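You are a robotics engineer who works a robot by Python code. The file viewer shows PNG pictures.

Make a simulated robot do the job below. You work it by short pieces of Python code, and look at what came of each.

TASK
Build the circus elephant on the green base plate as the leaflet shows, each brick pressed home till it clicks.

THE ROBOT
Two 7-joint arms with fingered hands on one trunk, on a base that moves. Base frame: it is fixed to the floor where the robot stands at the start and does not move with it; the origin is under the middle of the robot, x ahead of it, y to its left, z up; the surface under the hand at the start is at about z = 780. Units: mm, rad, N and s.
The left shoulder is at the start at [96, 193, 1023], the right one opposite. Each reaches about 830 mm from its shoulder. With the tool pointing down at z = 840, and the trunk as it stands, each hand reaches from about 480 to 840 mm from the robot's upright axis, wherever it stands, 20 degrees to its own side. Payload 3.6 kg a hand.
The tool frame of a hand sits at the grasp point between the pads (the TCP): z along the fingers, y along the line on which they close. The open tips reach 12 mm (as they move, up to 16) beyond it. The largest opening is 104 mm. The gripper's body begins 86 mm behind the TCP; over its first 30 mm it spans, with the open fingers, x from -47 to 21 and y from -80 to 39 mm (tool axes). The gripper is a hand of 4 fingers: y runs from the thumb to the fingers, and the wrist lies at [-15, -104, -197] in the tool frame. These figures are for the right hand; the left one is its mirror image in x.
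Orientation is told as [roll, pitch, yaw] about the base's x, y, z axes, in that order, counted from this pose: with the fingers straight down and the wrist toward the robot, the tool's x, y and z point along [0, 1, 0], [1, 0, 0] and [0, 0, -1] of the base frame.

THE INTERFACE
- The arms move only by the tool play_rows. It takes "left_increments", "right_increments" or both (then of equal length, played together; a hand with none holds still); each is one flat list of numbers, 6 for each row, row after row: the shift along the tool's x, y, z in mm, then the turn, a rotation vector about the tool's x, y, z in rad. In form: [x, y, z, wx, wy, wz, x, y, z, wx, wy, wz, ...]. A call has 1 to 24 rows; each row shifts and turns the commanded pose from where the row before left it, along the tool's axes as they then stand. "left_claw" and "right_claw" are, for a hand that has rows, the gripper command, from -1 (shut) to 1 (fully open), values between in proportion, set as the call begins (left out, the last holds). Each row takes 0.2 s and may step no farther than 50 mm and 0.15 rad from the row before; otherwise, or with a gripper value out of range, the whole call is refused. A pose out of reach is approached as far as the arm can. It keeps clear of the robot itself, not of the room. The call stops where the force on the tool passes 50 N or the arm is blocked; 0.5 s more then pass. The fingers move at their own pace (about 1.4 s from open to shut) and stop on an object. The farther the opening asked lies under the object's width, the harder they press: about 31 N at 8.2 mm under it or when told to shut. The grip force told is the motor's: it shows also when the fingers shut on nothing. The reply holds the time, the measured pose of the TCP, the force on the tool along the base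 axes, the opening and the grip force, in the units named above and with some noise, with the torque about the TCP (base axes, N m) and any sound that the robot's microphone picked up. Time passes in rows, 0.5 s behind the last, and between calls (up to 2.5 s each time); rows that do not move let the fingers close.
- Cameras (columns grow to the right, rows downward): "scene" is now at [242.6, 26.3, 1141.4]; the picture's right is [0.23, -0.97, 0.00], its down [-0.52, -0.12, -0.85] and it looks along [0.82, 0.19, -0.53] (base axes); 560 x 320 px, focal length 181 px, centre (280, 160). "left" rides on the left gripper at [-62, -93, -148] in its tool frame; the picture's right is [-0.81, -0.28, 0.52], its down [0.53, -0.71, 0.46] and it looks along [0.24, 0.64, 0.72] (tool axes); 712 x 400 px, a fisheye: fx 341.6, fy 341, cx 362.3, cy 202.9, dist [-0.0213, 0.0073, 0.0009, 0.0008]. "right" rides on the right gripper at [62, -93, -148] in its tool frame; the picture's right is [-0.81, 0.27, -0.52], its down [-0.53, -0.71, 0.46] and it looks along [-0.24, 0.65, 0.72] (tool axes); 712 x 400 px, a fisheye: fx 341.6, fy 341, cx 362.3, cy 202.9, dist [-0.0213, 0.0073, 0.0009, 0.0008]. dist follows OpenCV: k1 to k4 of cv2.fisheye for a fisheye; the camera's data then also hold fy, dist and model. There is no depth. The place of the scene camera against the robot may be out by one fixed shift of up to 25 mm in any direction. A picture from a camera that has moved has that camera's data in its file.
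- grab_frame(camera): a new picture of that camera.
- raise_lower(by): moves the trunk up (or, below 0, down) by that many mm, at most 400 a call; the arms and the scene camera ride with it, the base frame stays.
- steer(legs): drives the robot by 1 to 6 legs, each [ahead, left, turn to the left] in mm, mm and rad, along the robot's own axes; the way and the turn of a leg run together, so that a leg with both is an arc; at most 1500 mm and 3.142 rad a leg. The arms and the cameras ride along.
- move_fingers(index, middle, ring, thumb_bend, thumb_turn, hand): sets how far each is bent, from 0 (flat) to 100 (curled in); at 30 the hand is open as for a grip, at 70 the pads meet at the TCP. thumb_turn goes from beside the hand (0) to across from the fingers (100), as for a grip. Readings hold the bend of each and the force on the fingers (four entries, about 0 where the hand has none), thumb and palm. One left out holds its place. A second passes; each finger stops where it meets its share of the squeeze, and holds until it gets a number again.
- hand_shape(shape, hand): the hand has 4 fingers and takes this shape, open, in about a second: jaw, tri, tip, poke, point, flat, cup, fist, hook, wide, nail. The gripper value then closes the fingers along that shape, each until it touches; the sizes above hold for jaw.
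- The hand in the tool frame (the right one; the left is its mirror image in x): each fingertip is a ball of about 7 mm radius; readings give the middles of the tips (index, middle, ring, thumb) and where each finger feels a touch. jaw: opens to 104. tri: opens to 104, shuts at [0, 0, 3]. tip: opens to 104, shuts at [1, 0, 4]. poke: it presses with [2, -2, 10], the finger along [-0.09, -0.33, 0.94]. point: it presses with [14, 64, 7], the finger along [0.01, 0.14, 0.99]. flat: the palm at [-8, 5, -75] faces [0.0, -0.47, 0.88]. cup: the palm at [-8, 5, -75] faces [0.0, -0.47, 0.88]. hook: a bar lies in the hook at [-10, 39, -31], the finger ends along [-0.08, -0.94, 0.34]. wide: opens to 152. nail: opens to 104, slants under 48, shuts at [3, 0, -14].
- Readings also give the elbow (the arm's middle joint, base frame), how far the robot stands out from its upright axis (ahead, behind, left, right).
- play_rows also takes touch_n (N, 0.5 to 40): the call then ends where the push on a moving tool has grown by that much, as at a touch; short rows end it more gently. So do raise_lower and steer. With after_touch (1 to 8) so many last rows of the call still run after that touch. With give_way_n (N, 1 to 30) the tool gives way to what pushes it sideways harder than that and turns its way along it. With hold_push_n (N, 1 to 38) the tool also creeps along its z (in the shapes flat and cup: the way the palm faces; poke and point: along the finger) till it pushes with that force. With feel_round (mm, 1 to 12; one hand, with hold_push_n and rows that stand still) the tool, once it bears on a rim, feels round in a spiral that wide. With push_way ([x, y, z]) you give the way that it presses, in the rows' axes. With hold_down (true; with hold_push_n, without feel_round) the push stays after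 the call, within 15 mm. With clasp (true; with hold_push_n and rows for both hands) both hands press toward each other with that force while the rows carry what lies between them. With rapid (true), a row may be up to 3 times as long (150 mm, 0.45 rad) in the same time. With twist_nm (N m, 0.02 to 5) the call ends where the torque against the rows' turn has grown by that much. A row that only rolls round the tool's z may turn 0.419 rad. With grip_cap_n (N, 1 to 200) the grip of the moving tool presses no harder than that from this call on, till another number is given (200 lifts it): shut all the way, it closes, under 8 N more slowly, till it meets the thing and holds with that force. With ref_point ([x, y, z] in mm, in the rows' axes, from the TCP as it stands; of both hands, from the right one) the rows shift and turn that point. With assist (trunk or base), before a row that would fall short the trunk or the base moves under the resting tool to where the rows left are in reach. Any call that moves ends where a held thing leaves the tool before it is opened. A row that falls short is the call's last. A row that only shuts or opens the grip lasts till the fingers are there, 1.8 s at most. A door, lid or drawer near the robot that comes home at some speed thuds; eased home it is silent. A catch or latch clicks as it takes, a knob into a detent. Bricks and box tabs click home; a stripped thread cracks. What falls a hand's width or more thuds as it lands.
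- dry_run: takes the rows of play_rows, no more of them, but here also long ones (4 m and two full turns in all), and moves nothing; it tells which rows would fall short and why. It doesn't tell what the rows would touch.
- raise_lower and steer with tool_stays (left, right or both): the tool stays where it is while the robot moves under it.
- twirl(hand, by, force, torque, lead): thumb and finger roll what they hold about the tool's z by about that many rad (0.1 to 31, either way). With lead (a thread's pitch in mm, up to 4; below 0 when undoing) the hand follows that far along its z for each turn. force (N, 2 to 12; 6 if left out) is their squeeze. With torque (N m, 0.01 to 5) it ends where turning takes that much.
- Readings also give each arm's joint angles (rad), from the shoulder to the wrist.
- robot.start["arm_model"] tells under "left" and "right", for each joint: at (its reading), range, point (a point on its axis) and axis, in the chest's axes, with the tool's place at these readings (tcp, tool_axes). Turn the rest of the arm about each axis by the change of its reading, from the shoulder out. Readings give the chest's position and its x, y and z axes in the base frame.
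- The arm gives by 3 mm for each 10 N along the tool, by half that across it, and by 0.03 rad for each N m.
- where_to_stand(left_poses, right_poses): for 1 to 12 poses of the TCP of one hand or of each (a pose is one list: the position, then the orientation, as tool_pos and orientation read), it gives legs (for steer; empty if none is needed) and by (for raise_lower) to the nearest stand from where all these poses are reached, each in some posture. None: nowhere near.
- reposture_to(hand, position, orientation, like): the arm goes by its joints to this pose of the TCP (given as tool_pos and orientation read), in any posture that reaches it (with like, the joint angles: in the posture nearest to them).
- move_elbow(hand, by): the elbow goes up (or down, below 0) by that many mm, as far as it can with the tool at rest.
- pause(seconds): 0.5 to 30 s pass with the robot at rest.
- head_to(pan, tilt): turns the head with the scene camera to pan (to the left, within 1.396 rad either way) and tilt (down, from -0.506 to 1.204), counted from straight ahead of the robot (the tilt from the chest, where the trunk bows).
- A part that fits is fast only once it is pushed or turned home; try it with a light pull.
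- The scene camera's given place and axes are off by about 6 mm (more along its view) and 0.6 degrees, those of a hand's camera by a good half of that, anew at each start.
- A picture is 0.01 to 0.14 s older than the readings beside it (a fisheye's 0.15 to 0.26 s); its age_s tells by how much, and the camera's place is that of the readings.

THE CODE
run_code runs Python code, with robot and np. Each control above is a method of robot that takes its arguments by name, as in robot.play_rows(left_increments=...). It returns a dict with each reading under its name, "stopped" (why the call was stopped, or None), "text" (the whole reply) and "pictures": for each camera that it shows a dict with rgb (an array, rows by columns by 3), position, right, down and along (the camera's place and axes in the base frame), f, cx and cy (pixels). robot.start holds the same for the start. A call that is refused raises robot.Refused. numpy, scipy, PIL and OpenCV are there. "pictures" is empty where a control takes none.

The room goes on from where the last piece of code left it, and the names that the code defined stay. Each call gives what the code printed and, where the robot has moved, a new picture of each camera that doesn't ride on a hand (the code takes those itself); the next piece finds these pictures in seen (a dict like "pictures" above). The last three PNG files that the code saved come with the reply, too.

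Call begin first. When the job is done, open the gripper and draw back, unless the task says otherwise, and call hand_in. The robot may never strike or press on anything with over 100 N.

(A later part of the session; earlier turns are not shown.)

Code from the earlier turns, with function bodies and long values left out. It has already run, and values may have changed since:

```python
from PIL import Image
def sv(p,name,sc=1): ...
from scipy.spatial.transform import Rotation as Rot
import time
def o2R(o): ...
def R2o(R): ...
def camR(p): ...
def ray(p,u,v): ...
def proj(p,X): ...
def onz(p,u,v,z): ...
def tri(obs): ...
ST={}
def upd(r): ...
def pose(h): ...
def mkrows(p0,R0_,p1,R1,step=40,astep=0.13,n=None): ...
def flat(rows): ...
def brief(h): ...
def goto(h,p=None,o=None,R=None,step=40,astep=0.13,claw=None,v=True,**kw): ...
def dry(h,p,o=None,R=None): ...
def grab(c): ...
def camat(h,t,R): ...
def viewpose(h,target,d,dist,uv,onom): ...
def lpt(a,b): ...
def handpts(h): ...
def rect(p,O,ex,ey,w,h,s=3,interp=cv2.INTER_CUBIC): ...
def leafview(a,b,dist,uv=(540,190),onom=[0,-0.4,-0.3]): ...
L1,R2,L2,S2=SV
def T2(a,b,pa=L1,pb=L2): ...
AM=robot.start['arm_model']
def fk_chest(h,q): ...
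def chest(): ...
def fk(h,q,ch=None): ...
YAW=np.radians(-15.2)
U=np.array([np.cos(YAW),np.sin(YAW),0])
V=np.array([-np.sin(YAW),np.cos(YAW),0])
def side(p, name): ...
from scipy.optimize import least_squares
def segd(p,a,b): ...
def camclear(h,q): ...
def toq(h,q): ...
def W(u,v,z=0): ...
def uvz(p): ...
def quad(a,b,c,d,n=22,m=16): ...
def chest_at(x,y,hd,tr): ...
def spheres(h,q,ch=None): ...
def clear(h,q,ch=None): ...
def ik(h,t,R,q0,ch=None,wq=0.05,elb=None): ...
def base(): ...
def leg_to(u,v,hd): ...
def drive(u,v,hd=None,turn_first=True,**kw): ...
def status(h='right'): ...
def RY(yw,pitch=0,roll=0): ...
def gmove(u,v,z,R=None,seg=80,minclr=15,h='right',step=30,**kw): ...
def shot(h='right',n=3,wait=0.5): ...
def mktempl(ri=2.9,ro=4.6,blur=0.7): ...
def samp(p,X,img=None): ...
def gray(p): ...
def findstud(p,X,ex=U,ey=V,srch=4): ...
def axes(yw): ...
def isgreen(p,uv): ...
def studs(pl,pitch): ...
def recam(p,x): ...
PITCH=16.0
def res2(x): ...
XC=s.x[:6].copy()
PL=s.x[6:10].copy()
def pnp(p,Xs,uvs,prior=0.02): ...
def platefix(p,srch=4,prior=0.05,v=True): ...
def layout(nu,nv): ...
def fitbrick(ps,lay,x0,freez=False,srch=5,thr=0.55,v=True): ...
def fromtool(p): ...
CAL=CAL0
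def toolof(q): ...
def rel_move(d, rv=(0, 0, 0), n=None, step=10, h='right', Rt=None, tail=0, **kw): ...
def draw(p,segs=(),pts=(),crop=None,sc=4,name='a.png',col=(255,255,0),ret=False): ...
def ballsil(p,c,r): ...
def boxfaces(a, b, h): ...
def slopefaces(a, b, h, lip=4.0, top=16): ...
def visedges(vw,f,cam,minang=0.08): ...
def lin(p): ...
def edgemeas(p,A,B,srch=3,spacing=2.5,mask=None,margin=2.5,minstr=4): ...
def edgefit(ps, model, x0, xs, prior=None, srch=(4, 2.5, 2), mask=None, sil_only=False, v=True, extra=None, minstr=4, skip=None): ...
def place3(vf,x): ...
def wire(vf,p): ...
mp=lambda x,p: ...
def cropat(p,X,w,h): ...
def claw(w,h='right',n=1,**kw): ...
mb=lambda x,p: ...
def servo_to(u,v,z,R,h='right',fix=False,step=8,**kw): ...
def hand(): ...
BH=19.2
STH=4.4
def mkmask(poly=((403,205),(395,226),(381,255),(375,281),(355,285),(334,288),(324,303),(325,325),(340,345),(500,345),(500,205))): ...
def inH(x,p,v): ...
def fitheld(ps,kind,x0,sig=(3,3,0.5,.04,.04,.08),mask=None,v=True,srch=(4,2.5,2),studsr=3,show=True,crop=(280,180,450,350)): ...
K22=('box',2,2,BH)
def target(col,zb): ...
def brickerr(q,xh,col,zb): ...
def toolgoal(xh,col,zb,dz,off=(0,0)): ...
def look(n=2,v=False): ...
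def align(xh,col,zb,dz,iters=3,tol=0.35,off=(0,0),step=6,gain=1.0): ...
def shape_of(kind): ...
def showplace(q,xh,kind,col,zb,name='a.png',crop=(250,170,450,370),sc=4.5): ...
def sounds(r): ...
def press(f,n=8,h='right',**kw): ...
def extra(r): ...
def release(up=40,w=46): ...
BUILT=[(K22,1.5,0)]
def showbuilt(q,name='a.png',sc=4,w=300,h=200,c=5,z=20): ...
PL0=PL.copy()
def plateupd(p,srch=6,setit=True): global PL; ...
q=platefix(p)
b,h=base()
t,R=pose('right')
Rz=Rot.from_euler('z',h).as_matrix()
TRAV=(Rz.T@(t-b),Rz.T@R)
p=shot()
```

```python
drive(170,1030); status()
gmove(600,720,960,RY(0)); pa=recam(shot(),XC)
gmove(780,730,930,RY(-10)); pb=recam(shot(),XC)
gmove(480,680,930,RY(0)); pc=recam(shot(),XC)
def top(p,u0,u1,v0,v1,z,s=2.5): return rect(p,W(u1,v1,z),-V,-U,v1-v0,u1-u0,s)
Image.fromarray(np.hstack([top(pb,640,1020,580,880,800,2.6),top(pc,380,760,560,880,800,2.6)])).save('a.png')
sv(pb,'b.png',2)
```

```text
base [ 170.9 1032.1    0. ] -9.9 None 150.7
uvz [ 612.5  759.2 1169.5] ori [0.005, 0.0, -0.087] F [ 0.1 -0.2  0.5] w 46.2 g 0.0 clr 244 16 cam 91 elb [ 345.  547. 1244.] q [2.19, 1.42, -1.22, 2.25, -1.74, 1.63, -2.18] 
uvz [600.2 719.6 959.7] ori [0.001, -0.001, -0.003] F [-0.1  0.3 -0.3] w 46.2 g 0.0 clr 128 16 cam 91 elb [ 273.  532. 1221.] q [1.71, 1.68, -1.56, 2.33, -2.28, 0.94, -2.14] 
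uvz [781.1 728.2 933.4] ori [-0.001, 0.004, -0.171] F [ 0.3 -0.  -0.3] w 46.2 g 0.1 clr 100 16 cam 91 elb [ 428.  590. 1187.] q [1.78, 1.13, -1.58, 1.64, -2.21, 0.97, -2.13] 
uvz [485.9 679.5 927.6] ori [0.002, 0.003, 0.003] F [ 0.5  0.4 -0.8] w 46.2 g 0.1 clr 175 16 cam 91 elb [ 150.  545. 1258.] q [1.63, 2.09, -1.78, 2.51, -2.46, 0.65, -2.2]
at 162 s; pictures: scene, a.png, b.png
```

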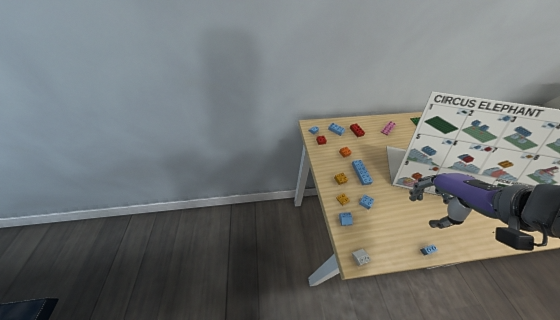

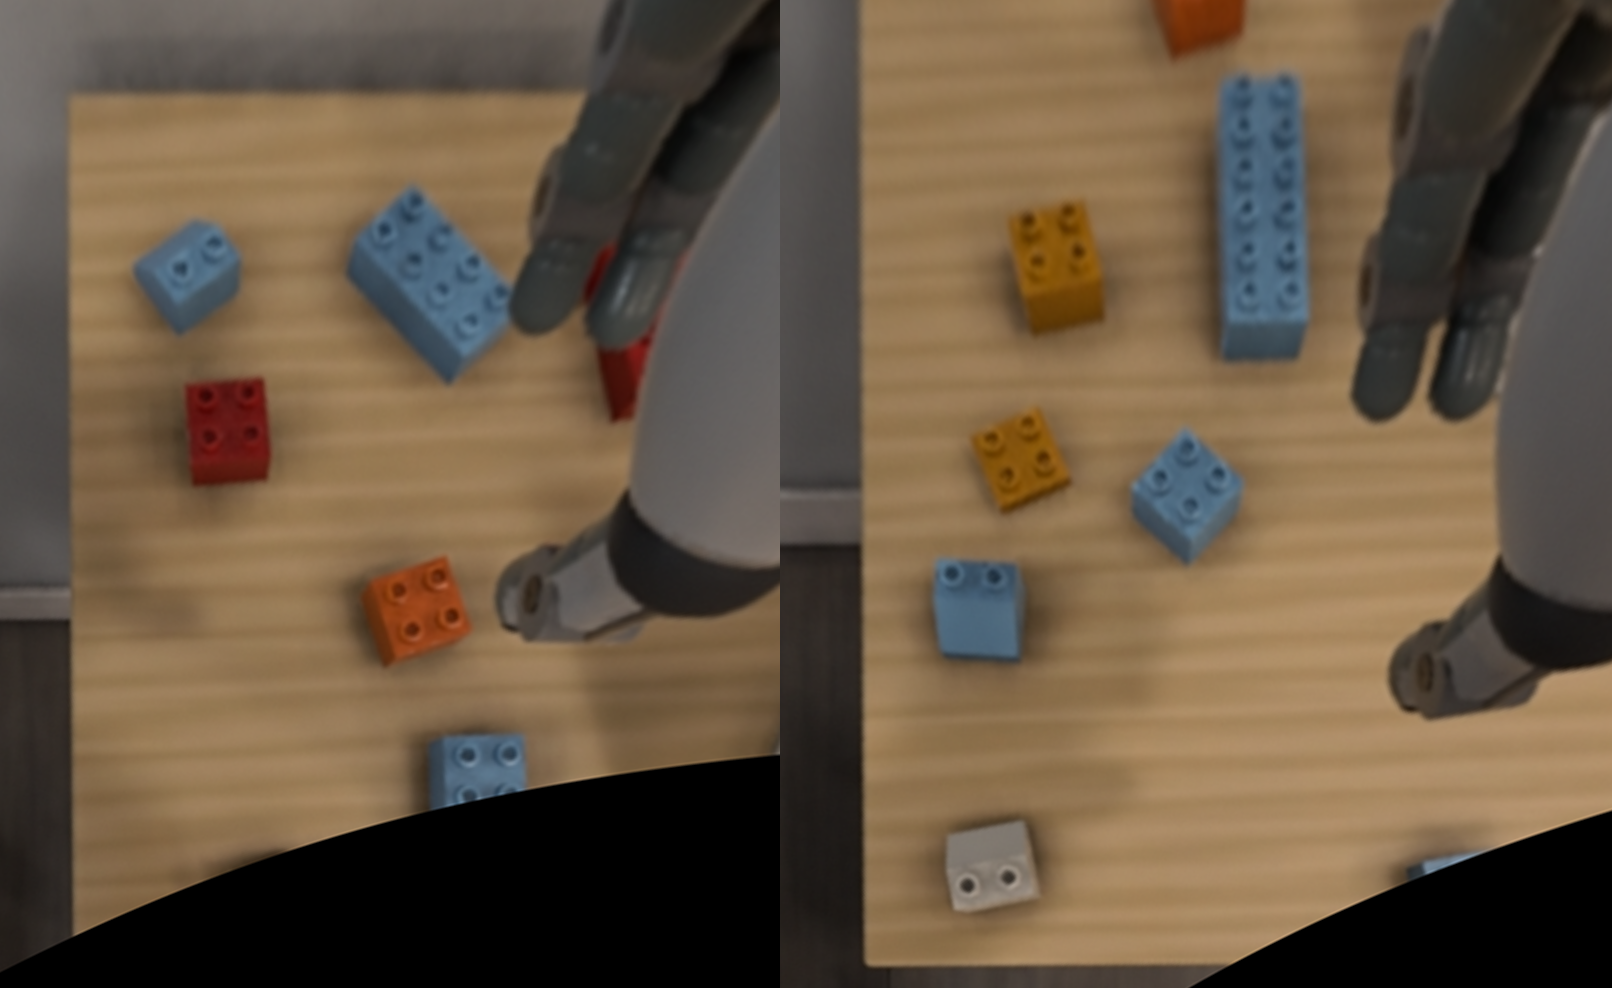

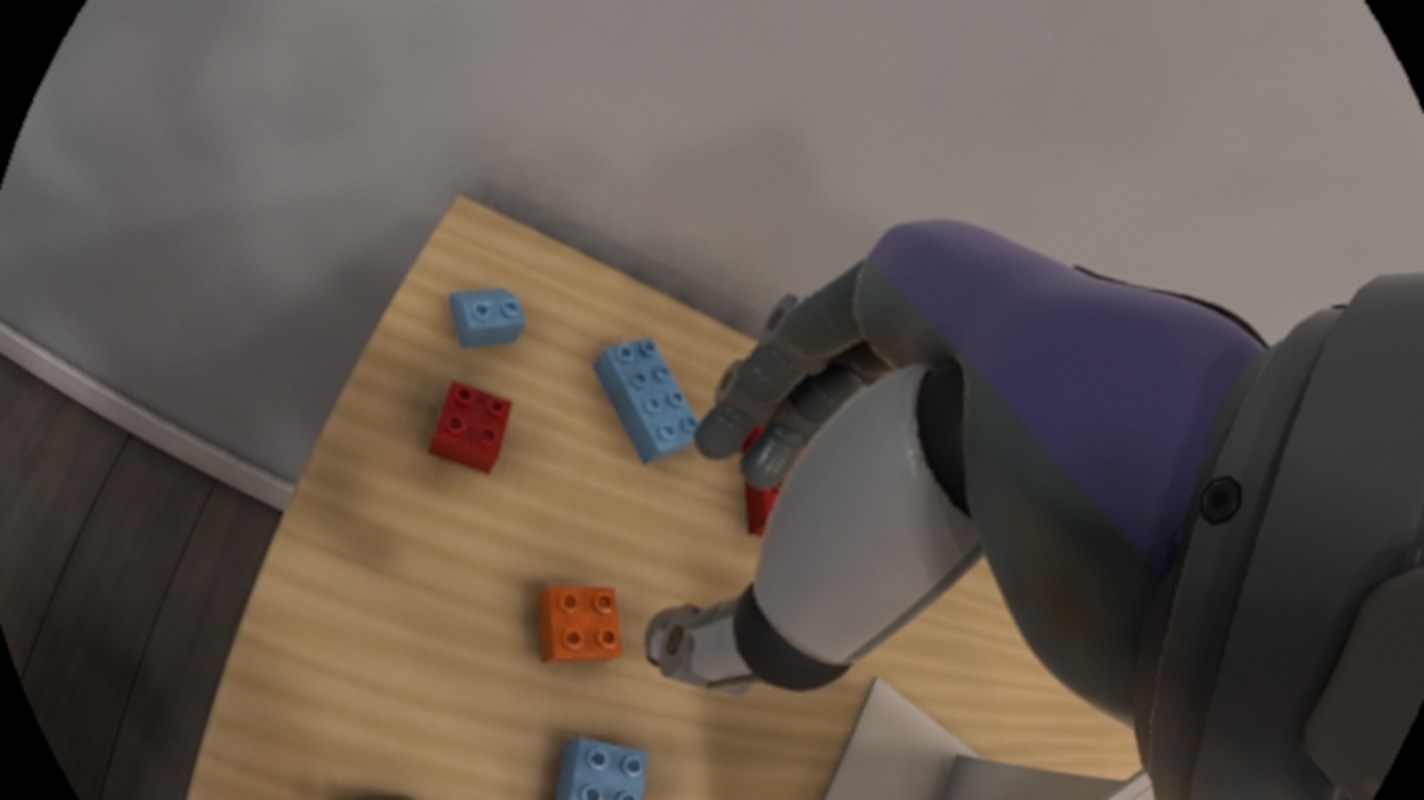

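```python
for p in(pa,pb,pc): gray(p)
ZT=778.6
BR={}
def fb(name,ps,lay,u,v,yw,h=BH):
    print(name,end=' '); BR[name]=fitbrick(ps,lay,[u,v,ZT+h+STH-0.4,np.radians(yw)],srch=6)
LS=np.array([[-8,-8.],[8,-8]])  # slope studs, slope toward local +y
fb('b22a',[pc],layout(2,2),575,724,44); fb('b26',[pc],layout(2,6),683,693,-88); fb('ypl',[pc],layout(2,2),595,787,22,6.4)
fb('trunk',[pc],-LS,530,805,-95); fb('white',[pc],-LS,428,801,101)
fb('tail',[pb],LS,927,809,-53); fb('b24',[pb],layout(2,4),917,711,-47); fb('r22',[pb],layout(2,2),860,792,4); fb('o22',[pb],layout(2,2),787,717,18)
def jmargin(q,h='right'):
    lim=np.array(AM[h]['range']); return np.minimum(q-lim[:,0],lim[:,1]-q).min()
LEGS=[(400,815),(402,60),(400,-30),(985,815)]
def standok(u,v,hd):
    if min(np.hypot(u-a,v-b) for a,b in LEGS)<275: return False
    du=max(394-u,0); dv=max(v-858,0)
    return np.hypot(du,dv)>=165 and u<560 and v<1230
def evalstand(u0,v0,hd,goals,q0=None):
    b=W(u0,v0); ch=chest_at(b[0],b[1],np.radians(hd),200); out=[]
    q=np.array([1.8,1.2,-1.7,1.7,-2.3,0.9,-1.8]) if q0 is None else q0
    for (u,v,z,yw) in goals:
        q,e=ik('right',W(u,v,z),RY(yw),q,ch,elb=1200)
        out.append((e,clear('right',q,ch).min(),jmargin(q),camclear('right',q),q))
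    return out
def plan(u,v,yw,z=797,n=5):
    c=[]
    for rel in(-10,5,20,35,50):
        hd=yw+np.degrees(YAW)+rel
        for ahead in(420,500,580):
            for left in(-330,-250,-170,-90):
                a=np.radians(hd)-YAW; u0=u-ahead*np.cos(a)+left*np.sin(a); v0=v-ahead*np.sin(a)-left*np.cos(a)
                if not standok(u0,v0,hd): continue
                o=evalstand(u0,v0,hd,[(u,v,z,yw)])[0]
                if o[0]<1 and o[3]>80: c.append((min(o[1],90)/90+min(o[2],0.5)*2+min(o[4][5],0.7),round(u0),round(v0),round(hd),round(o[1]),round(o[2],2),np.round(o[4],2).tolist()))
    c.sort(reverse=True)
    for x in c[:n]: print([x[1],x[2],x[3]],x[4:])
t0=time.time()
b,h=base(); b=uvz(b)
for yw in(44,-46): o=evalstand(b[0],b[1],np.degrees(h),[(575,724,797,yw)])[0]; print(yw,np.round(o[:4],2).tolist(),np.round(o[4],2).tolist())
plan(683,693,-88); print(time.time()-t0)
```

```text
b22a fit [575.96, 722.7, 801.8] yaw 48.77 n 4 rms 0.19
b26 fit [686.61, 692.89, 801.8] yaw -88.27 n 12 rms 0.25
ypl fit [595.53, 790.75, 789.0] yaw 23.61 n 4 rms 0.2
trunk fit [529.96, 805.99, 801.8] yaw -94.46 n 2 rms 0.07
white fit [428.57, 801.21, 801.8] yaw 101.53 n 2 rms 0.04
tail fit [926.64, 808.76, 801.8] yaw -52.25 n 2 rms 0.11
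b24 fit [918.71, 709.84, 801.8] yaw -46.49 n 7 rms 0.2
r22 fit [859.66, 792.13, 801.8] yaw 4.45 n 4 rms 0.16
o22 fit [787.74, 716.73, 801.8] yaw 18.84 n 4 rms 0.13
44 [17.85, 86.06, 0.05, 91.29] [2.08, 1.42, -2.52, 1.92, -2.14, 0.14, -2.95]
-46 [0.0, 86.39, 0.05, 91.23] [2.02, 1.07, -2.51, 2.15, -2.7, 1.29, -0.67]
[454, 1146, -68] (41, np.float64(0.2), [1.99, 0.22, -2.36, 1.69, -2.25, 1.22, -0.7])
[394, 1135, -53] (41, np.float64(0.2), [1.99, 0.38, -2.37, 1.7, -2.21, 1.27, -0.62])
[443, 1198, -53] (41, np.float64(0.2), [1.99, 0.61, -2.37, 1.75, -2.34, 1.21, -0.73])
[518, 1195, -68] (41, np.float64(0.19), [1.99, 0.46, -2.37, 1.79, -2.4, 1.19, -0.77])
[502, 1083, -68] (41, np.float64(0.16), [1.99, 0.22, -2.4, 1.96, -2.33, 1.37, -0.46])
2.359830141067505
at 162 s; pictures: none, as the robot has not moved
```

```python
def relocal(x):  # shift of brick x=(u,v,z,yaw)
    return np.array([x[0],x[1]])
def hover(name,lay,yw,w=50,h=BH,zh=850,shift=(0,0)):
    x=BR[name]; claw(w,grip_cap_n=25)
    eu,ev=axes(np.radians(yw)); c=uvz(W(x[0],x[1])+shift[0]*eu+shift[1]*ev)
    ok=gmove(c[0],c[1],max(zh,min(uvz(pose('right')[0])[2],930)),RY(yw))
    ok=ok and gmove(c[0]-8*np.cos(np.radians(yw))+12*np.sin(np.radians(yw)),c[1]-8*np.sin(np.radians(yw))-12*np.cos(np.radians(yw)),zh,RY(yw))
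    q=recam(shot(),XC); gray(q)
    BR[name]=fitbrick([q],lay,x,srch=7)
    return q,ok
def showb(q,name,kind,nm='a.png',sc=3,w=260,h=220):
    x=BR[name]; (vv,ff),sl=shape_of(kind)
    draw(q,wire(place3((vv,ff),[x[0],x[1],ZT,x[3]]),q),crop=cropat(q,W(x[0],x[1],790),w,h),sc=sc,name=nm)
def down(name,lay,dyaw=0,zg=797.3,shift=(0,0),q0=None):
    x=BR[name]; yw=np.degrees(x[3])+dyaw; eu,ev=axes(np.radians(yw)); c=uvz(W(x[0],x[1])+shift[0]*eu+shift[1]*ev)
    servo_to(c[0],c[1],zg+22,RY(yw))
    q=recam(shot(),XC); gray(q); x=fitbrick([q],lay,x,srch=3); c=uvz(W(x[0],x[1])+shift[0]*eu+shift[1]*ev)
    r=servo_to(c[0],c[1],zg,RY(yw),step=3,touch_n=3); status()
    q=recam(shot(),XC); t,Rt=toolof(q); print('tool',uvz(t),np.degrees(R2o(Rt)-[0,0,YAW]),'brick',c[:2]); BR[name]=x
    return q,not r['stopped']
def grip(kind,x0,f=25,lift=30):
    claw(0,n=6,grip_cap_n=5); claw(0,n=4,grip_cap_n=f); hand()
    q=recam(shot(),XC); t,_=toolof(q); x0=np.array(x0,float); x0[2]=ZT-0.3-t[2]
    rel_move([0,0,lift],step=5); q2=recam(shot(),XC); hand()
    return fitheld([q2],kind,x0,sig=(3,3,0.05,.04,.04,.08)),q2
BR['b22a'][3]-=np.pi/2
q,ok=hover('b22a',layout(2,2),-41.2); showb(q,'b22a',K22)
```

```text
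short 43.157205103201115
uvz [492.5 681.2 927.5] ori [0.001, 0.005, -0.043] F [0.5 0.4 0.1] w 49.3 g 0.0 clr 170 16 cam 91 elb [ 159.  544. 1250.] q [1.66, 2.06, -1.79, 2.51, -2.49, 0.71, -2.13] 
fit [574.53, 722.21, 801.8] yaw -42.02 n 4 rms 0.18
at 164 s; pictures: scene, a.png
```

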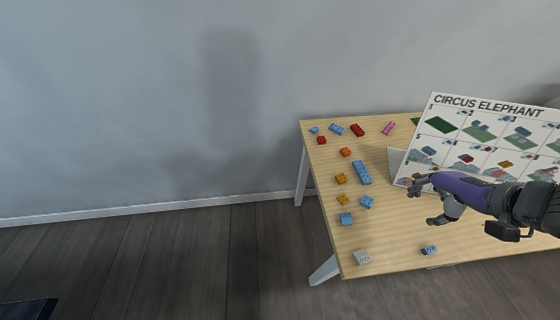

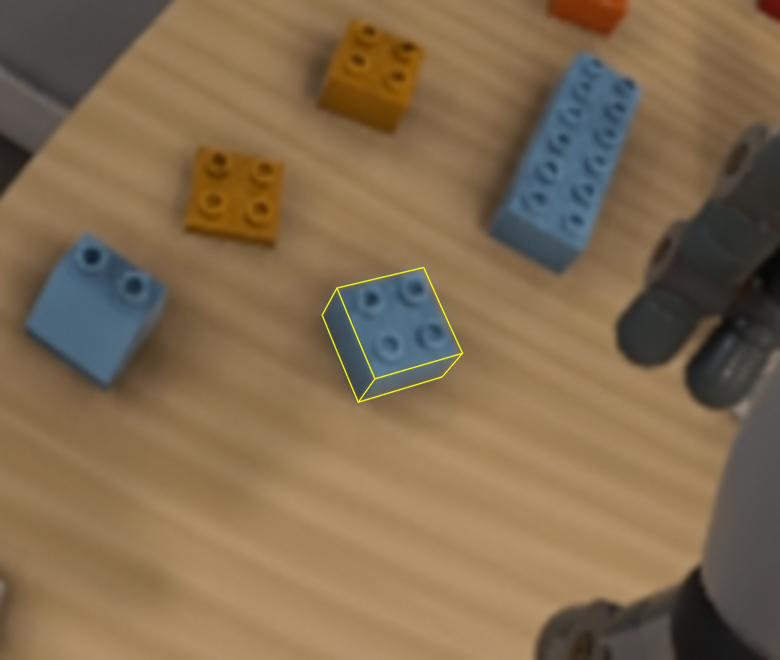

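```python
gmove(600,700,930,RY(0))
drive(80,1032); status()
q,ok=hover('b22a',layout(2,2),-41.5); showb(q,'b22a',K22)
```

```text
uvz [599.9 699.7 929.2] ori [-0.001, -0.005, -0.007] F [-1.  -0.3  0. ] w 49.6 g 0.1 clr 102 16 cam 91 elb [ 266.  529. 1217.] q [1.67, 1.7, -1.64, 2.26, -2.35, 0.82, -2.14] 
base [  79.8 1030.3    0. ] -9.6 None 167.1
uvz [507.  699.1 929.2] ori [0.002, -0.006, -0.007] F [0.1 0.3 0.2] w 49.6 g 0.1 clr 167 16 cam 91 elb [ 172.  532. 1219.] q [1.67, 1.7, -1.64, 2.26, -2.35, 0.82, -2.13] 
uvz [574.4 722.1 927.7] ori [0.002, 0.0, -0.722] F [0.5 0.7 0.3] w 49.6 g 0.2 clr 140 16 cam 91 elb [ 300.  567. 1183.] q [1.68, 1.26, -1.55, 2.1, -2.43, 1.48, -1.38] 
uvz [560.1 718.6 850.2] ori [-0.001, -0.001, -0.72] F [0.3 0.5 0.8] w 49.6 g 0.0 clr 112 16 cam 91 elb [ 301.  573. 1164.] q [1.57, 1.22, -1.68, 2.03, -2.59, 1.35, -1.25] 
fit [578.86, 721.39, 801.8] yaw -41.78 n 4 rms 0.1
at 171 s; pictures: scene, a.png
```

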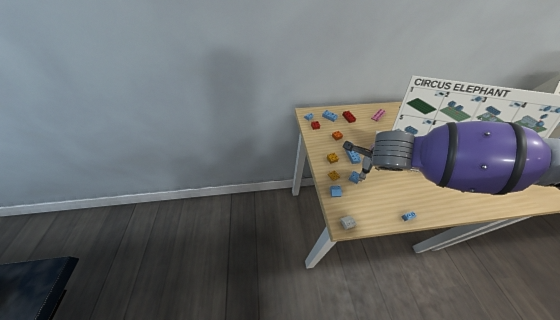

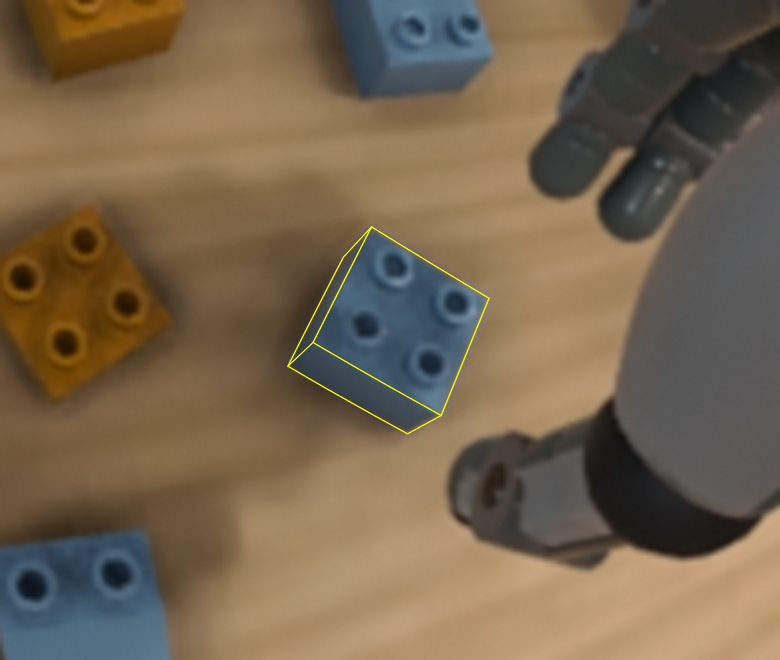

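```python
q,ok=down('b22a',layout(2,2),shift=(1.5,0))
if ok: xh,q2=grip(K22,[-2,0,0,0,0,0])
```

```text
fit [577.39, 722.64, 801.8] yaw -42.06 n 4 rms 0.14
uvz [579.  720.8 797.2] ori [-0.002, 0.0, -0.728] F [-0.2 -0.8 -0.2] w 49.6 g 0.0 clr 83 16 cam 91 elb [ 321.  591. 1134.] q [1.48, 1.11, -1.7, 1.85, -2.66, 1.26, -1.2] 
tool [578.1 722.6 797.8] [ -0.1   0.1 -41.6] brick [578.5 721.6]
{'wrist_force': [0.2, -1.0, 1.3], 'moment': [0.01, -0.01, 0.03], 'width': 21.0, 'finger_force': 24.6, 'bend': [61.0, 61.0, 100.0, 59.0, 100.0], 'finger forces': [12.6, 11.9, 0.1, 0.0, 24.4, 0.0], 'fingertips': [[7.4, 18.8, 3.8], [-9.2, 18.3, 4.1], [-25.4, -4.3, -64.9], [1.6, -22.2, 2.7]], 'touch': [[7.5, 15.7, 3.2], [-9.3, 14.1, 3.9], None, [1.2, -17.2, 2.7]]} [('heard', 'click')]
{'wrist_force': [0.2, 0.4, -0.1], 'moment': [-0.02, -0.01, -0.01], 'width': 20.4, 'finger_force': 24.3, 'bend': [61.0, 61.0, 100.0, 59.0, 100.0], 'finger forces': [13.8, 12.5, 0.1, 0.0, 26.3, 0.1], 'fingertips': [[9.0, 17.7, 3.5], [-9.0, 18.9, 3.7], [-25.4, -4.3, -64.9], [-0.1, -22.4, 3.4]], 'touch': [[9.2, 12.9, 3.9], [-8.2, 14.0, 3.1], None, [0.1, -17.1, 2.9]]} [('heard', 'click')]
held [-1.22, 0.01, -19.48] rot deg [0.51, 0.19, -0.69] studs 2 res [ 0.3  0.1  0.2 -0.1]
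at 183 s; pictures: scene, a.png
```

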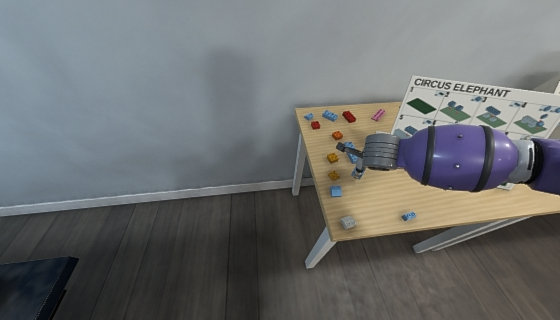

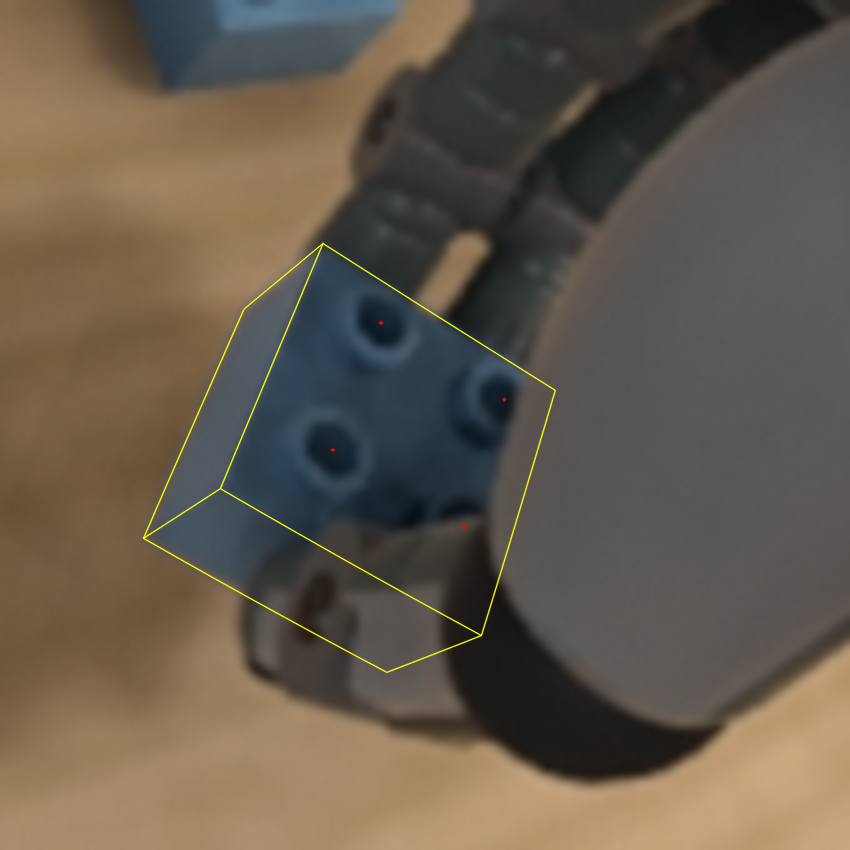

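```python
COR=dict(R=np.eye(3),t=np.zeros(3),a=0.0); HEARD=[]; RAW={}
def cpt(p): return COR['R']@np.asarray(p,float)+COR['t']
def applyST():
    for k,v in RAW.items(): ST[k]=v
    for h in('left','right'):
        ST[h+'_tool_pos']=cpt(RAW[h+'_tool_pos']); ST[h+'_elbow']=cpt(RAW[h+'_elbow'])
        o=list(RAW[h+'_orientation']); o[2]+=COR['a']; ST[h+'_orientation']=o
    ST['chest position']=cpt(RAW['chest position']); ST['chest axes']=np.array(RAW['chest axes'])@COR['R'].T
    b=RAW['robot x, y, heading']; c=cpt([b[0],b[1],0]); ST['robot x, y, heading']=[c[0],c[1],b[2]+COR['a']]
def upd(r):
    for k in('heard','right_touch','left_touch'): ST.pop(k,None); RAW.pop(k,None)
    for k,v in r.items():
        if k!='pictures': RAW[k]=v
    if r.get('heard'): HEARD.append((r['clock'],r['heard'])); print('>>> HEARD',r['heard'])
    applyST(); return r
def grab(c):
    p=dict(robot.grab_frame(camera=c)['pictures'][c]); p['position']=cpt(p['position'])
    for k in('right','down','along'): p[k]=COR['R']@p[k]
    return p
def toq(h,q):
    t,R,_,_=fk(h,q); t=COR['R'].T@(t-COR['t']); R=COR['R'].T@R
    r=upd(robot.reposture_to(hand=h,position=[float(x) for x in t],orientation=[float(x) for x in R2o(R)],like=[float(x) for x in q])); return r
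upd(robot.pause(seconds=0.5))
TB=dict(back=1011.,right=7.,left=855.,front=392.)
def woodness(rgb):
    c=rgb.astype(np.float32)+3; return (c[...,0]-c[...,2])/(c[...,0]+c[...,2])
HM=mkmask(((350,130),(430,100),(712,100),(712,400),(290,400),(300,290),(335,200)))
def tableedges(q,rng=30):
    wd=woodness(q['rgb']); out=[]; o=np.arange(-rng,rng+.1,0.5)
    for nm,ax,sg in(('back',0,1),('front',0,-1),('left',1,1),('right',1,-1)):
        for s in(np.arange(40,830,12) if ax==0 else np.arange(425,985,12)):
            X=np.array([W(TB[nm]+sg*a,s,779.5) if ax==0 else W(s,TB[nm]+sg*a,779.5) for a in o])
            uv=proj(q,X)
            if not((uv[:,0]>25)&(uv[:,0]<690)&(uv[:,1]>4)&(uv[:,1]<396)).all(): continue
            if (np.hypot(uv[:,0]-362,uv[:,1]-203)>345).any() or HM[uv[:,1].astype(int),uv[:,0].astype(int)].any(): continue
            if np.linalg.norm(X[0]-q['position'])>800: continue
            pr=samp(q,X[None],wd)[0]
            if pr[:10].mean()<0.2 or pr[-10:].mean()>0.17: continue
            th=(pr[:10].mean()+pr[-10:].mean())/2; ins=pr>th
            if (ins[1:]!=ins[:-1]).sum()!=1: continue
            out.append((nm,ax,uvz(X[ins.argmin()])))
    return out
def reloc(q=None,apply=True,rng=30):
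    global PL
    q=recam(shot(n=1),XC) if q is None else q
    E=tableedges(q,rng); c=np.array([800,450.])
    def f(x):
        ca,sa=np.cos(x[2]),np.sin(x[2]); o=[]
        for nm,ax,X in E:
            d=X[:2]-c; Y=c+x[:2]+np.array([ca*d[0]-sa*d[1],sa*d[0]+ca*d[1]]); o.append(Y[ax]-TB[nm])
        return np.r_[o,x[:2]*0.05,x[2]*100]
    s=least_squares(f,np.zeros(3),loss='soft_l1',x_scale=[1,1,.003]); x=s.x
    print('reloc',{n:sum(e[0]==n for e in E) for n in TB},x[:2].round(1),round(np.degrees(x[2]),2),'med',round(float(np.median(abs(s.fun))),2))
    if apply and len(E)>10:
        Rz=Rot.from_euler('z',x[2]).as_matrix(); C=W(*c); tt=C+W(*x[:2])-Rz@C
        COR['R']=Rz@COR['R']; COR['t']=Rz@COR['t']+tt; COR['a']+=x[2]; applyST()
    return x
for nm,q in(('cal0',recam(CAL[0],XC)),('cal4',recam(CAL[4],XC)),('cal5',recam(CAL[5],XC)),('pa',pa),('pb',pb),('pc',pc)):
    E=tableedges(q); print(nm,{n:(sum(e[0]==n for e in E),np.round(np.polyfit([e[2][1-e[1]]-500 for e in E if e[0]==n],[e[2][e[1]] for e in E if e[0]==n],1),3).tolist()) for n in TB if sum(e[0]==n for e in E)>3})
```

```text
cal0 {'back': (35, [-0.001, 1009.085])}
cal4 {'back': (24, [-0.004, 1009.159])}
cal5 {'back': (23, [-0.004, 1009.375])}
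pa {'back': (11, [0.007, 1005.22]), 'left': (39, [0.005, 858.159])}
pb {'back': (11, [-0.003, 1007.341]), 'left': (25, [0.005, 855.981])}
pc {'back': (20, [0.005, 998.5]), 'left': (39, [0.001, 858.125])}
at 183 s; pictures: scene
```

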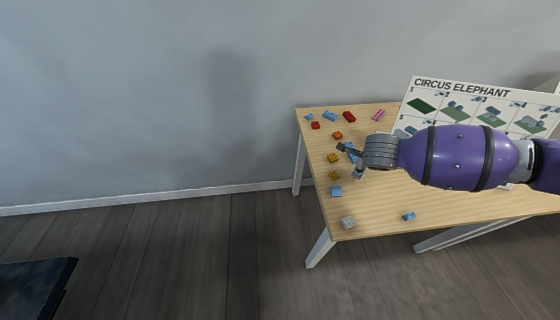

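```python
TB.update(back=1008.,left=857.)
def totravel():
    b,h=base(); Rz=Rot.from_euler('z',h).as_matrix(); t=uvz(b+Rz@np.array([470,-300,1160.])); R=Rz@TRAV[1]
    c=uvz(pose('right')[0])
    if c[2]<940: gmove(c[0],c[1],950)
    return gmove(*t,R)
def toP():
    b,h=base(); b=uvz(b)
    if b[0]>200 and b[1]>900: drive(b[0],max(b[1],1150)); drive(110,max(b[1],1150))
    drive(110,330,25); drive(205,300); reloc(apply=False); drive(243,298); status()
totravel(); toP()
def toplate(z=900):
    return gmove(850,260,1150,RY(10)) and gmove(880,225,1000,RY(0)) and gmove(895,200,z,RY(0))
toplate()
p=shot(); plateupd(p,srch=7); q=platefix(p); showbuilt(q,sc=3)
```

```text
uvz [577.5 723.2 949.3] ori [-0.001, 0.0, -0.737] F [ 0.   0.2 -0.3] w 20.4 g 24.9 clr 149 16 cam 91 elb [ 304.  567. 1191.] q [1.76, 1.26, -1.56, 2.11, -2.37, 1.53, -1.39] 
uvz [ 577.5  776.8 1160.9] ori [0.008, -0.001, -0.079] F [-0.7 -0.5 -0.5] w 20.5 g 24.7 clr 270 16 cam 91 elb [ 297.  563. 1248.] q [2.15, 1.27, -1.28, 2.08, -1.83, 1.57, -2.2] 
base [116.4 319.5   0. ] 25.6 None 195.8
base [199.9 303.4   0. ] 25.5 None 197.5
reloc {'back': 28, 'right': 0, 'left': 34, 'front': 0} [ 4.9 -1.6] 0.43 med 0.87
base [244.9 293.8   0. ] 25.4 None 199.5
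uvz [ 796.   377.7 1159.5] ori [0.006, -0.004, 0.535] F [-1.   0.  -0.2] w 21.3 g 24.8 clr 135 16 cam 91 elb [ 692.   44. 1247.] q [2.15, 1.27, -1.28, 2.09, -1.84, 1.57, -2.19] 
uvz [ 850.   258.9 1149.9] ori [0.004, 0.002, 0.181] F [ 0.2  0.3 -0.2] w 20.4 g 24.9 clr 148 3 cam 91 elb [ 647.  -21. 1234.] q [2.1, 1.52, -1.24, 2.05, -1.92, 1.62, -2.16] 
uvz [ 880.7  225.6 1000.8] ori [-0.004, 0.002, -0.001] F [0.7 0.5 0.2] w 20.4 g 25.3 clr 125 13 cam 91 elb [ 628.  -40. 1215.] q [1.78, 1.61, -1.45, 2.04, -2.21, 1.26, -1.88] 
uvz [896.4 199.9 899. ] ori [0.001, 0.008, -0.001] F [-0.3 -0.5  0.5] w 20.4 g 25.2 clr 94 10 cam 91 elb [ 636.  -30. 1208.] q [1.59, 1.58, -1.58, 1.89, -2.39, 0.96, -1.75] 
plate [919.2 248.4] 1.4 moved from start [ 2.3 -0.5] n 53 med 0.18
platefix n 53 rms 0.19 dx [-0.7  0.5  0.9] [0.001, 0.0014, 0.0]
at 206 s; pictures: scene, a.png
```

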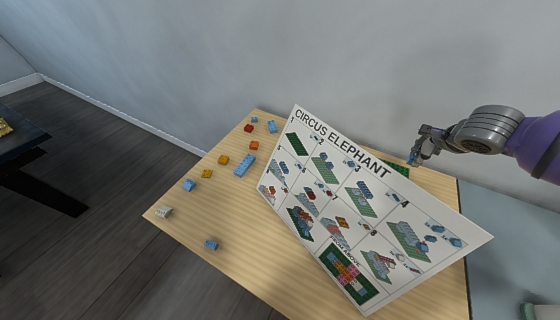

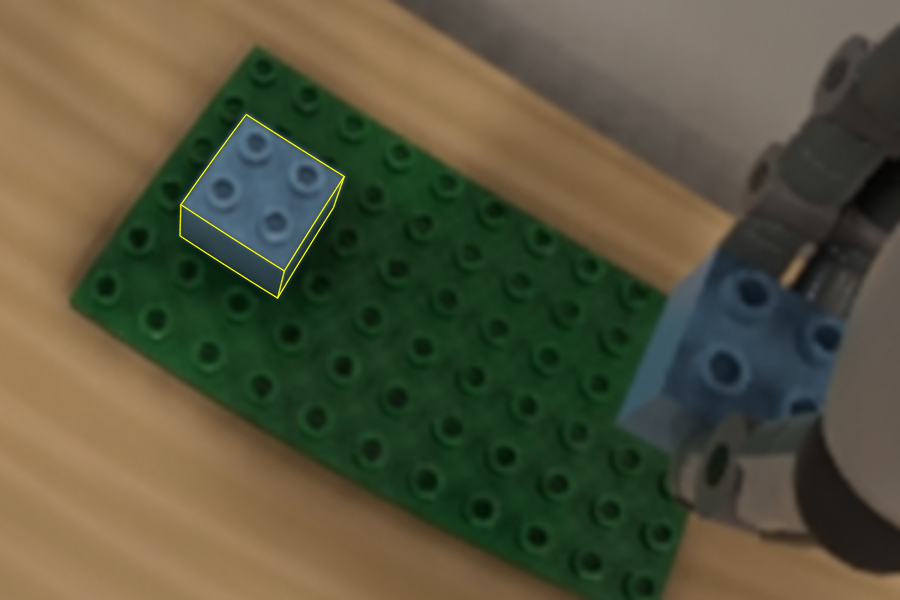

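```python
SG=(3,3,0.05,.04,.04,.08)
def approach(xh,kind,col,zb,dz0=25,mask=None):
    q=look(); xh=fitheld([q],kind,xh,sig=SG,show=False,mask=mask)
    tg,Rg=toolgoal(xh,col,zb,max(dz0,45)); ok=gmove(*uvz(tg),Rg)
    assert ok
    plateupd(shot())
    q=align(xh,col,zb,dz0,iters=1); 
    q=align(xh,col,zb,8.5,iters=1); xh2=fitheld([q],kind,xh,sig=SG,show=False,mask=mask); xh=(xh+xh2)/2
    q=align(xh,col,zb,8,iters=3,tol=0.5,gain=0.7)
    return xh,q
def touchdown(xh,kind,col,zb,q,mask=None,f=3.5):
    e,a=brickerr(q,xh,col,zb)
    r=rel_move([-0.5*e[0],-0.5*e[1],-(e[2]+1)],step=0.8,touch_n=f); status()
    q=look(); xh2=fitheld([q],kind,xh,sig=SG,show=False,mask=mask); e,a=brickerr(q,xh2,col,zb); print('at touch',e.round(2).tolist(),a.round(2).tolist())
    return xh2,q
xh,q=approach(xh,K22,5.5,0)
xh,q=touchdown(xh,K22,5.5,0,q); showplace(q,xh,K22,5.5,0,sc=3.5)
```

```text
held [-1.35, 0.53, -19.48] rot deg [-0.43, 1.13, -0.46] studs 2 res [ 0.2  0.1  0.6 -0.5]
uvz [918.  239.9 848.4] ori [0.006, -0.017, 0.035] F [0.5 1.4 0.7] w 20.4 g 24.6 clr 82 9 cam 91 elb [ 666.   10. 1179.] q [1.52, 1.39, -1.61, 1.72, -2.5, 0.88, -1.66] 
plate [918.3 249. ] 1.33 moved from start [1.4 0.2] n 43 med 0.14
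 err [-1.77, -0.83, 45.04] [-0.51, 0.01, 0.0]
 err [-0.68, 0.37, 24.9] [0.14, -0.18, 0.02]
 err [-0.59, 0.3, 25.08] [0.16, -0.26, 0.01]
 err [-0.05, 0.53, 8.47] [-0.05, 0.26, -0.01]
held [-1.32, 0.58, -19.48] rot deg [-0.72, 1.45, -0.29] studs 2 res [-0.1 -0.   0.2 -0.7]
 err [0.04, 0.47, 8.5] [-0.19, 0.43, 0.06]
uvz [920.9 241.3 808.7] ori [0.016, -0.014, 0.034] F [-0.6 -0.6  1.1] w 21.2 g 24.8 clr 74 9 cam 91 elb [ 671.   21. 1164.] q [1.44, 1.32, -1.62, 1.62, -2.56, 0.8, -1.58] stopped in row 7 (right hand): the force on the tool changed by as much as was asked; the commanded pose now lies on the row's line, as far along as the tool got
held [-0.63, 1.36, -19.48] rot deg [0.62, 1.46, 1.14] studs 2 res [-0.2  0.   0.1 -0.7]
at touch [1.27, 1.12, 4.84] [0.96, 0.52, 1.61]
at 216 s; pictures: scene, a.png
```

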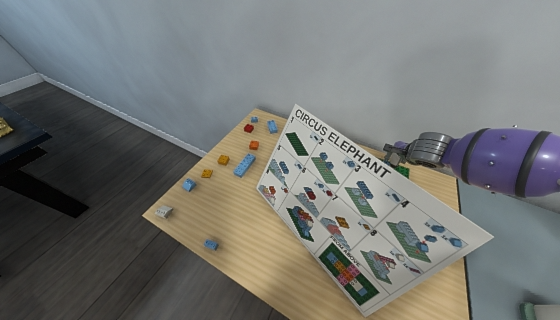

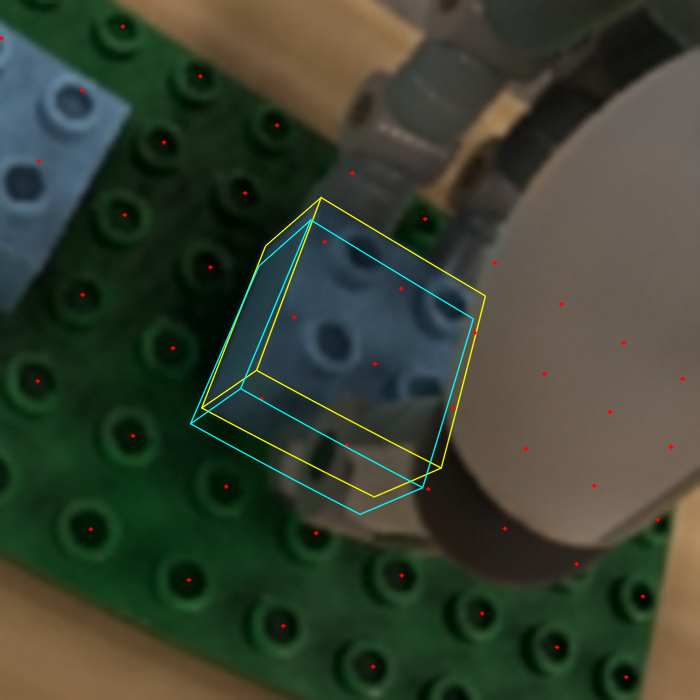

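```python
rel_move([-0.3,-0.2,2],n=2); rel_move([-0.6,-0.5,0],n=1)
q=look(); xh2=fitheld([q],K22,xh,sig=SG,show=False); print(brickerr(q,xh2,5.5,0))
def home(xh,kind,col,zb,f=15,n=10,mask=None,**kw):
    r=press(f,n,**kw); status(); print(extra(r)); 
    p=shot(); plateupd(p); q=platefix(p,v=False); xh2=fitheld([q],kind,xh,sig=SG,show=False,mask=mask); e,a=brickerr(q,xh2,col,zb); print('pressed',e.round(2).tolist(),a.round(2).tolist())
    showplace(q,xh2,kind,col,zb,sc=3.5); return r,xh2,q
r,xh,q=home(xh,K22,5.5,0)
```

```text
held [-0.93, 1.13, -19.48] rot deg [2.01, 1.89, 5.65] studs 2 res [-0.1  0.   0.2 -0.5]
(array([-0. ,  0.7,  7. ]), array([2.3, 0.9, 6.1]))
>>> HEARD click
uvz [920.5 240.9 802.9] ori [0.018, -0.019, 0.031] F [-1.3 -1.1 13.8] w 20.6 g 25.2 clr 73 9 cam 91 elb [ 675.   23. 1159.] q [1.42, 1.31, -1.62, 1.6, -2.58, 0.79, -1.56] 
{'stopped': None, 'clock': 219.5, 'heard': 'click'}
plate [920.2 249.3] 1.7 moved from start [3.3 0.5] n 35 med 0.2
held [-0.68, -0.02, -19.48] rot deg [-0.52, 1.34, 0.59] studs 2 res [-0.6  0.1 -0.1 -0.4]
pressed [0.34, 0.16, -0.53] [0.06, 0.06, 0.48]
at 220 s; pictures: scene, a.png
```

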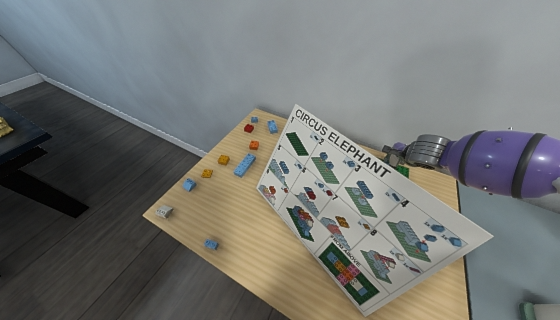

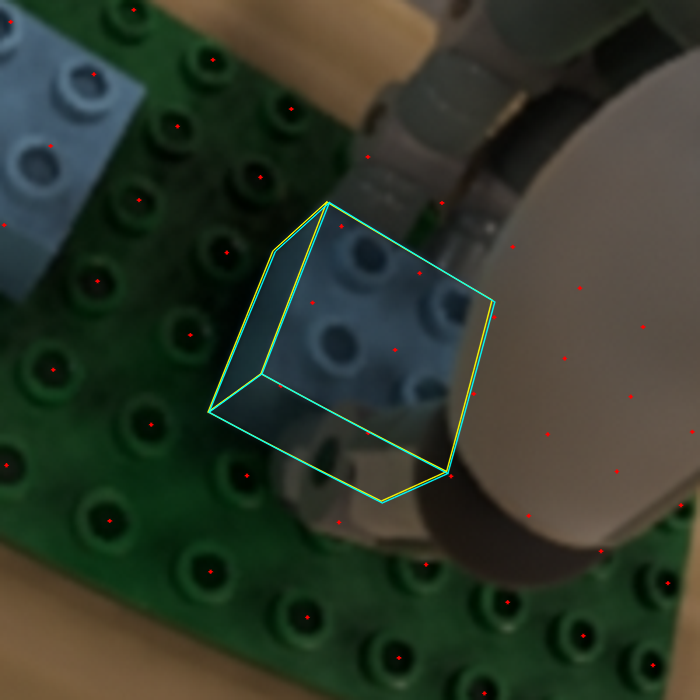

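```python
release(); BUILT.append((K22,5.5,0))
gmove(900,215,880,RY(0)); p=shot(); plateupd(p); q=platefix(p); showbuilt(q,sc=2.5)
def fromplate():
    return gmove(875,225,1000,RY(0)) and gmove(835,260,1150,RY(12)) and totravel()
fromplate(); drive(130,400); drive(110,900,-10,turn_first=False)
upd(robot.head_to(pan=1.0,tilt=0.7)); ps=grab('scene'); sv(ps,'b.png',2)
```

```text
open 46.0 [0.1, -0.7, -0.9] None
None None
uvz [898.4 216.4 880.2] ori [0.001, 0.005, -0.001] F [0.1 0.  0.6] w 46.0 g 0.0 clr 87 10 cam 91 elb [ 644.  -17. 1197.] q [1.51, 1.51, -1.53, 1.85, -2.44, 0.96, -1.7] 
plate [921.3 249.2] 2.42 moved from start [4.4 0.3] n 48 med 0.23
platefix n 46 rms 0.2 dx [-0.9  0.3  1.1] [0.0003, 0.0018, -0.0001]
uvz [ 874.   225.6 1000.9] ori [-0.001, 0.002, 0.0] F [0.3 0.9 0.2] w 46.0 g 0.1 clr 122 13 cam 91 elb [ 628.  -40. 1218.] q [1.64, 1.62, -1.31, 2.06, -2.21, 1.26, -1.87] 
uvz [ 835.2  260.9 1150.7] ori [0.0, -0.002, 0.213] F [0.1 0.7 0.3] w 46.0 g 0.0 clr 149 3 cam 91 elb [ 641.  -24. 1232.] q [1.85, 1.54, -0.98, 2.1, -1.9, 1.63, -2.17] 
uvz [ 798.4  373.5 1159.9] ori [-0.002, 0.003, 0.531] F [-0.3  0.7 -0.3] w 46.0 g 0.0 clr 130 3 cam 91 elb [ 691.   50. 1233.] q [1.97, 1.25, -1.07, 2.08, -1.87, 1.64, -2.22] 
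base [127.4 400.2   0. ] 25.4 None 235.1
base [112.5 911.4   0. ] -9.4 None 240.7
at 242 s; pictures: scene, a.png, b.png
```

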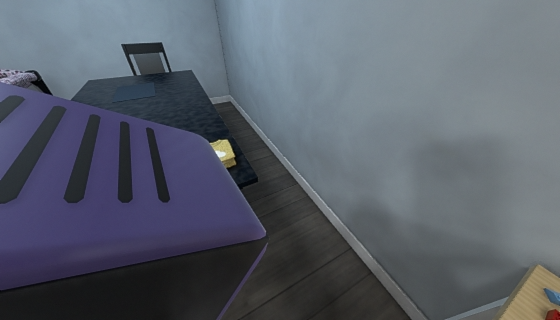

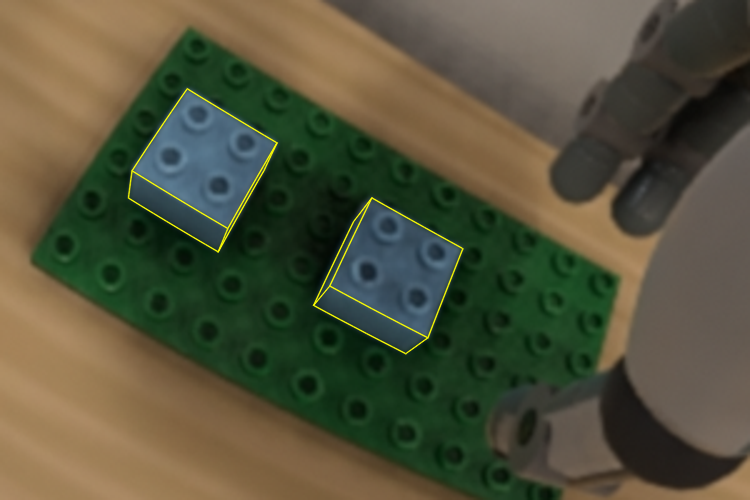

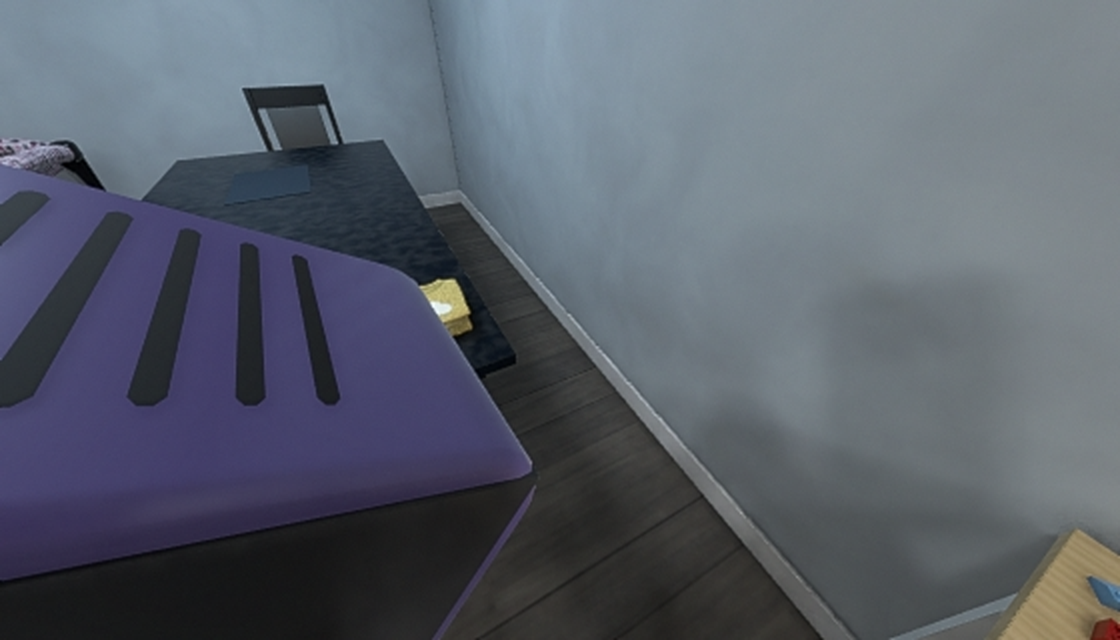

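```python
X,e=tri([(ps,515/2,357/2),(S2,135/3,440/3)]); print(uvz(X),e)
print(uvz(onz(ps,384/2,141/2,X[2])),uvz(onz(ps,478/2,371/2,X[2])),uvz(onz(S2,0,480/3,X[2])))
for st in [(454,1146,-68),(450,1110,-68),(400,1110,-60),(480,1110,-75),(330,1100,-55)]:
    for g in [(686,693,797,-88),(530,806,797,-94)]:
        o=evalstand(*st,[g])[0]; print(st,g[:2],np.round(o[:4],2).tolist(),np.round(o[4],2).tolist())
upd(robot.head_to(pan=0,tilt=0.9))
```

```text
[ 395.3 1557.3  750.5] [array([-0.9,  0.5]), array([ 0.8, -0.6])]
[ 361.8 3570.9  750.5] [ 314.9 1555.7  750.5] [ 242.8 1610.6  750.5]
(454, 1146, -68) (686, 693) [0.0, 41.33, 0.2, 91.23] [1.99, 0.21, -2.36, 1.68, -2.25, 1.22, -0.7]
(454, 1146, -68) (530, 806) [0.04, 182.69, 0.05, 91.23] [1.94, 0.29, -2.52, 2.29, -2.44, 1.58, -0.11]
(450, 1110, -68) (686, 693) [0.0, 41.33, 0.2, 91.23] [1.99, 0.14, -2.36, 1.73, -2.23, 1.28, -0.61]
(450, 1110, -68) (530, 806) [0.04, 182.69, 0.05, 91.23] [1.91, 0.14, -2.52, 2.3, -2.35, 1.62, 0.02]
(400, 1110, -60) (686, 693) [0.0, 41.33, 0.2, 91.23] [1.99, 0.19, -2.36, 1.65, -2.16, 1.26, -0.62]
(400, 1110, -60) (530, 806) [0.01, 182.69, 0.05, 91.23] [1.97, 0.12, -2.52, 2.24, -2.23, 1.53, 0.08]
(480, 1110, -75) (686, 693) [0.0, 41.33, 0.2, 91.23] [1.99, 0.08, -2.36, 1.75, -2.26, 1.26, -0.64]
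(480, 1110, -75) (530, 806) [0.02, 182.68, 0.05, 91.23] [1.89, 0.14, -2.52, 2.32, -2.43, 1.65, -0.06]
(330, 1100, -55) (686, 693) [0.0, 41.33, 0.17, 91.23] [1.99, 0.09, -2.4, 1.44, -2.0, 1.2, -0.68]
(330, 1100, -55) (530, 806) [0.0, 182.69, 0.12, 91.23] [2.0, 0.08, -2.45, 2.08, -2.08, 1.47, 0.01]
at 244 s; pictures: scene
```

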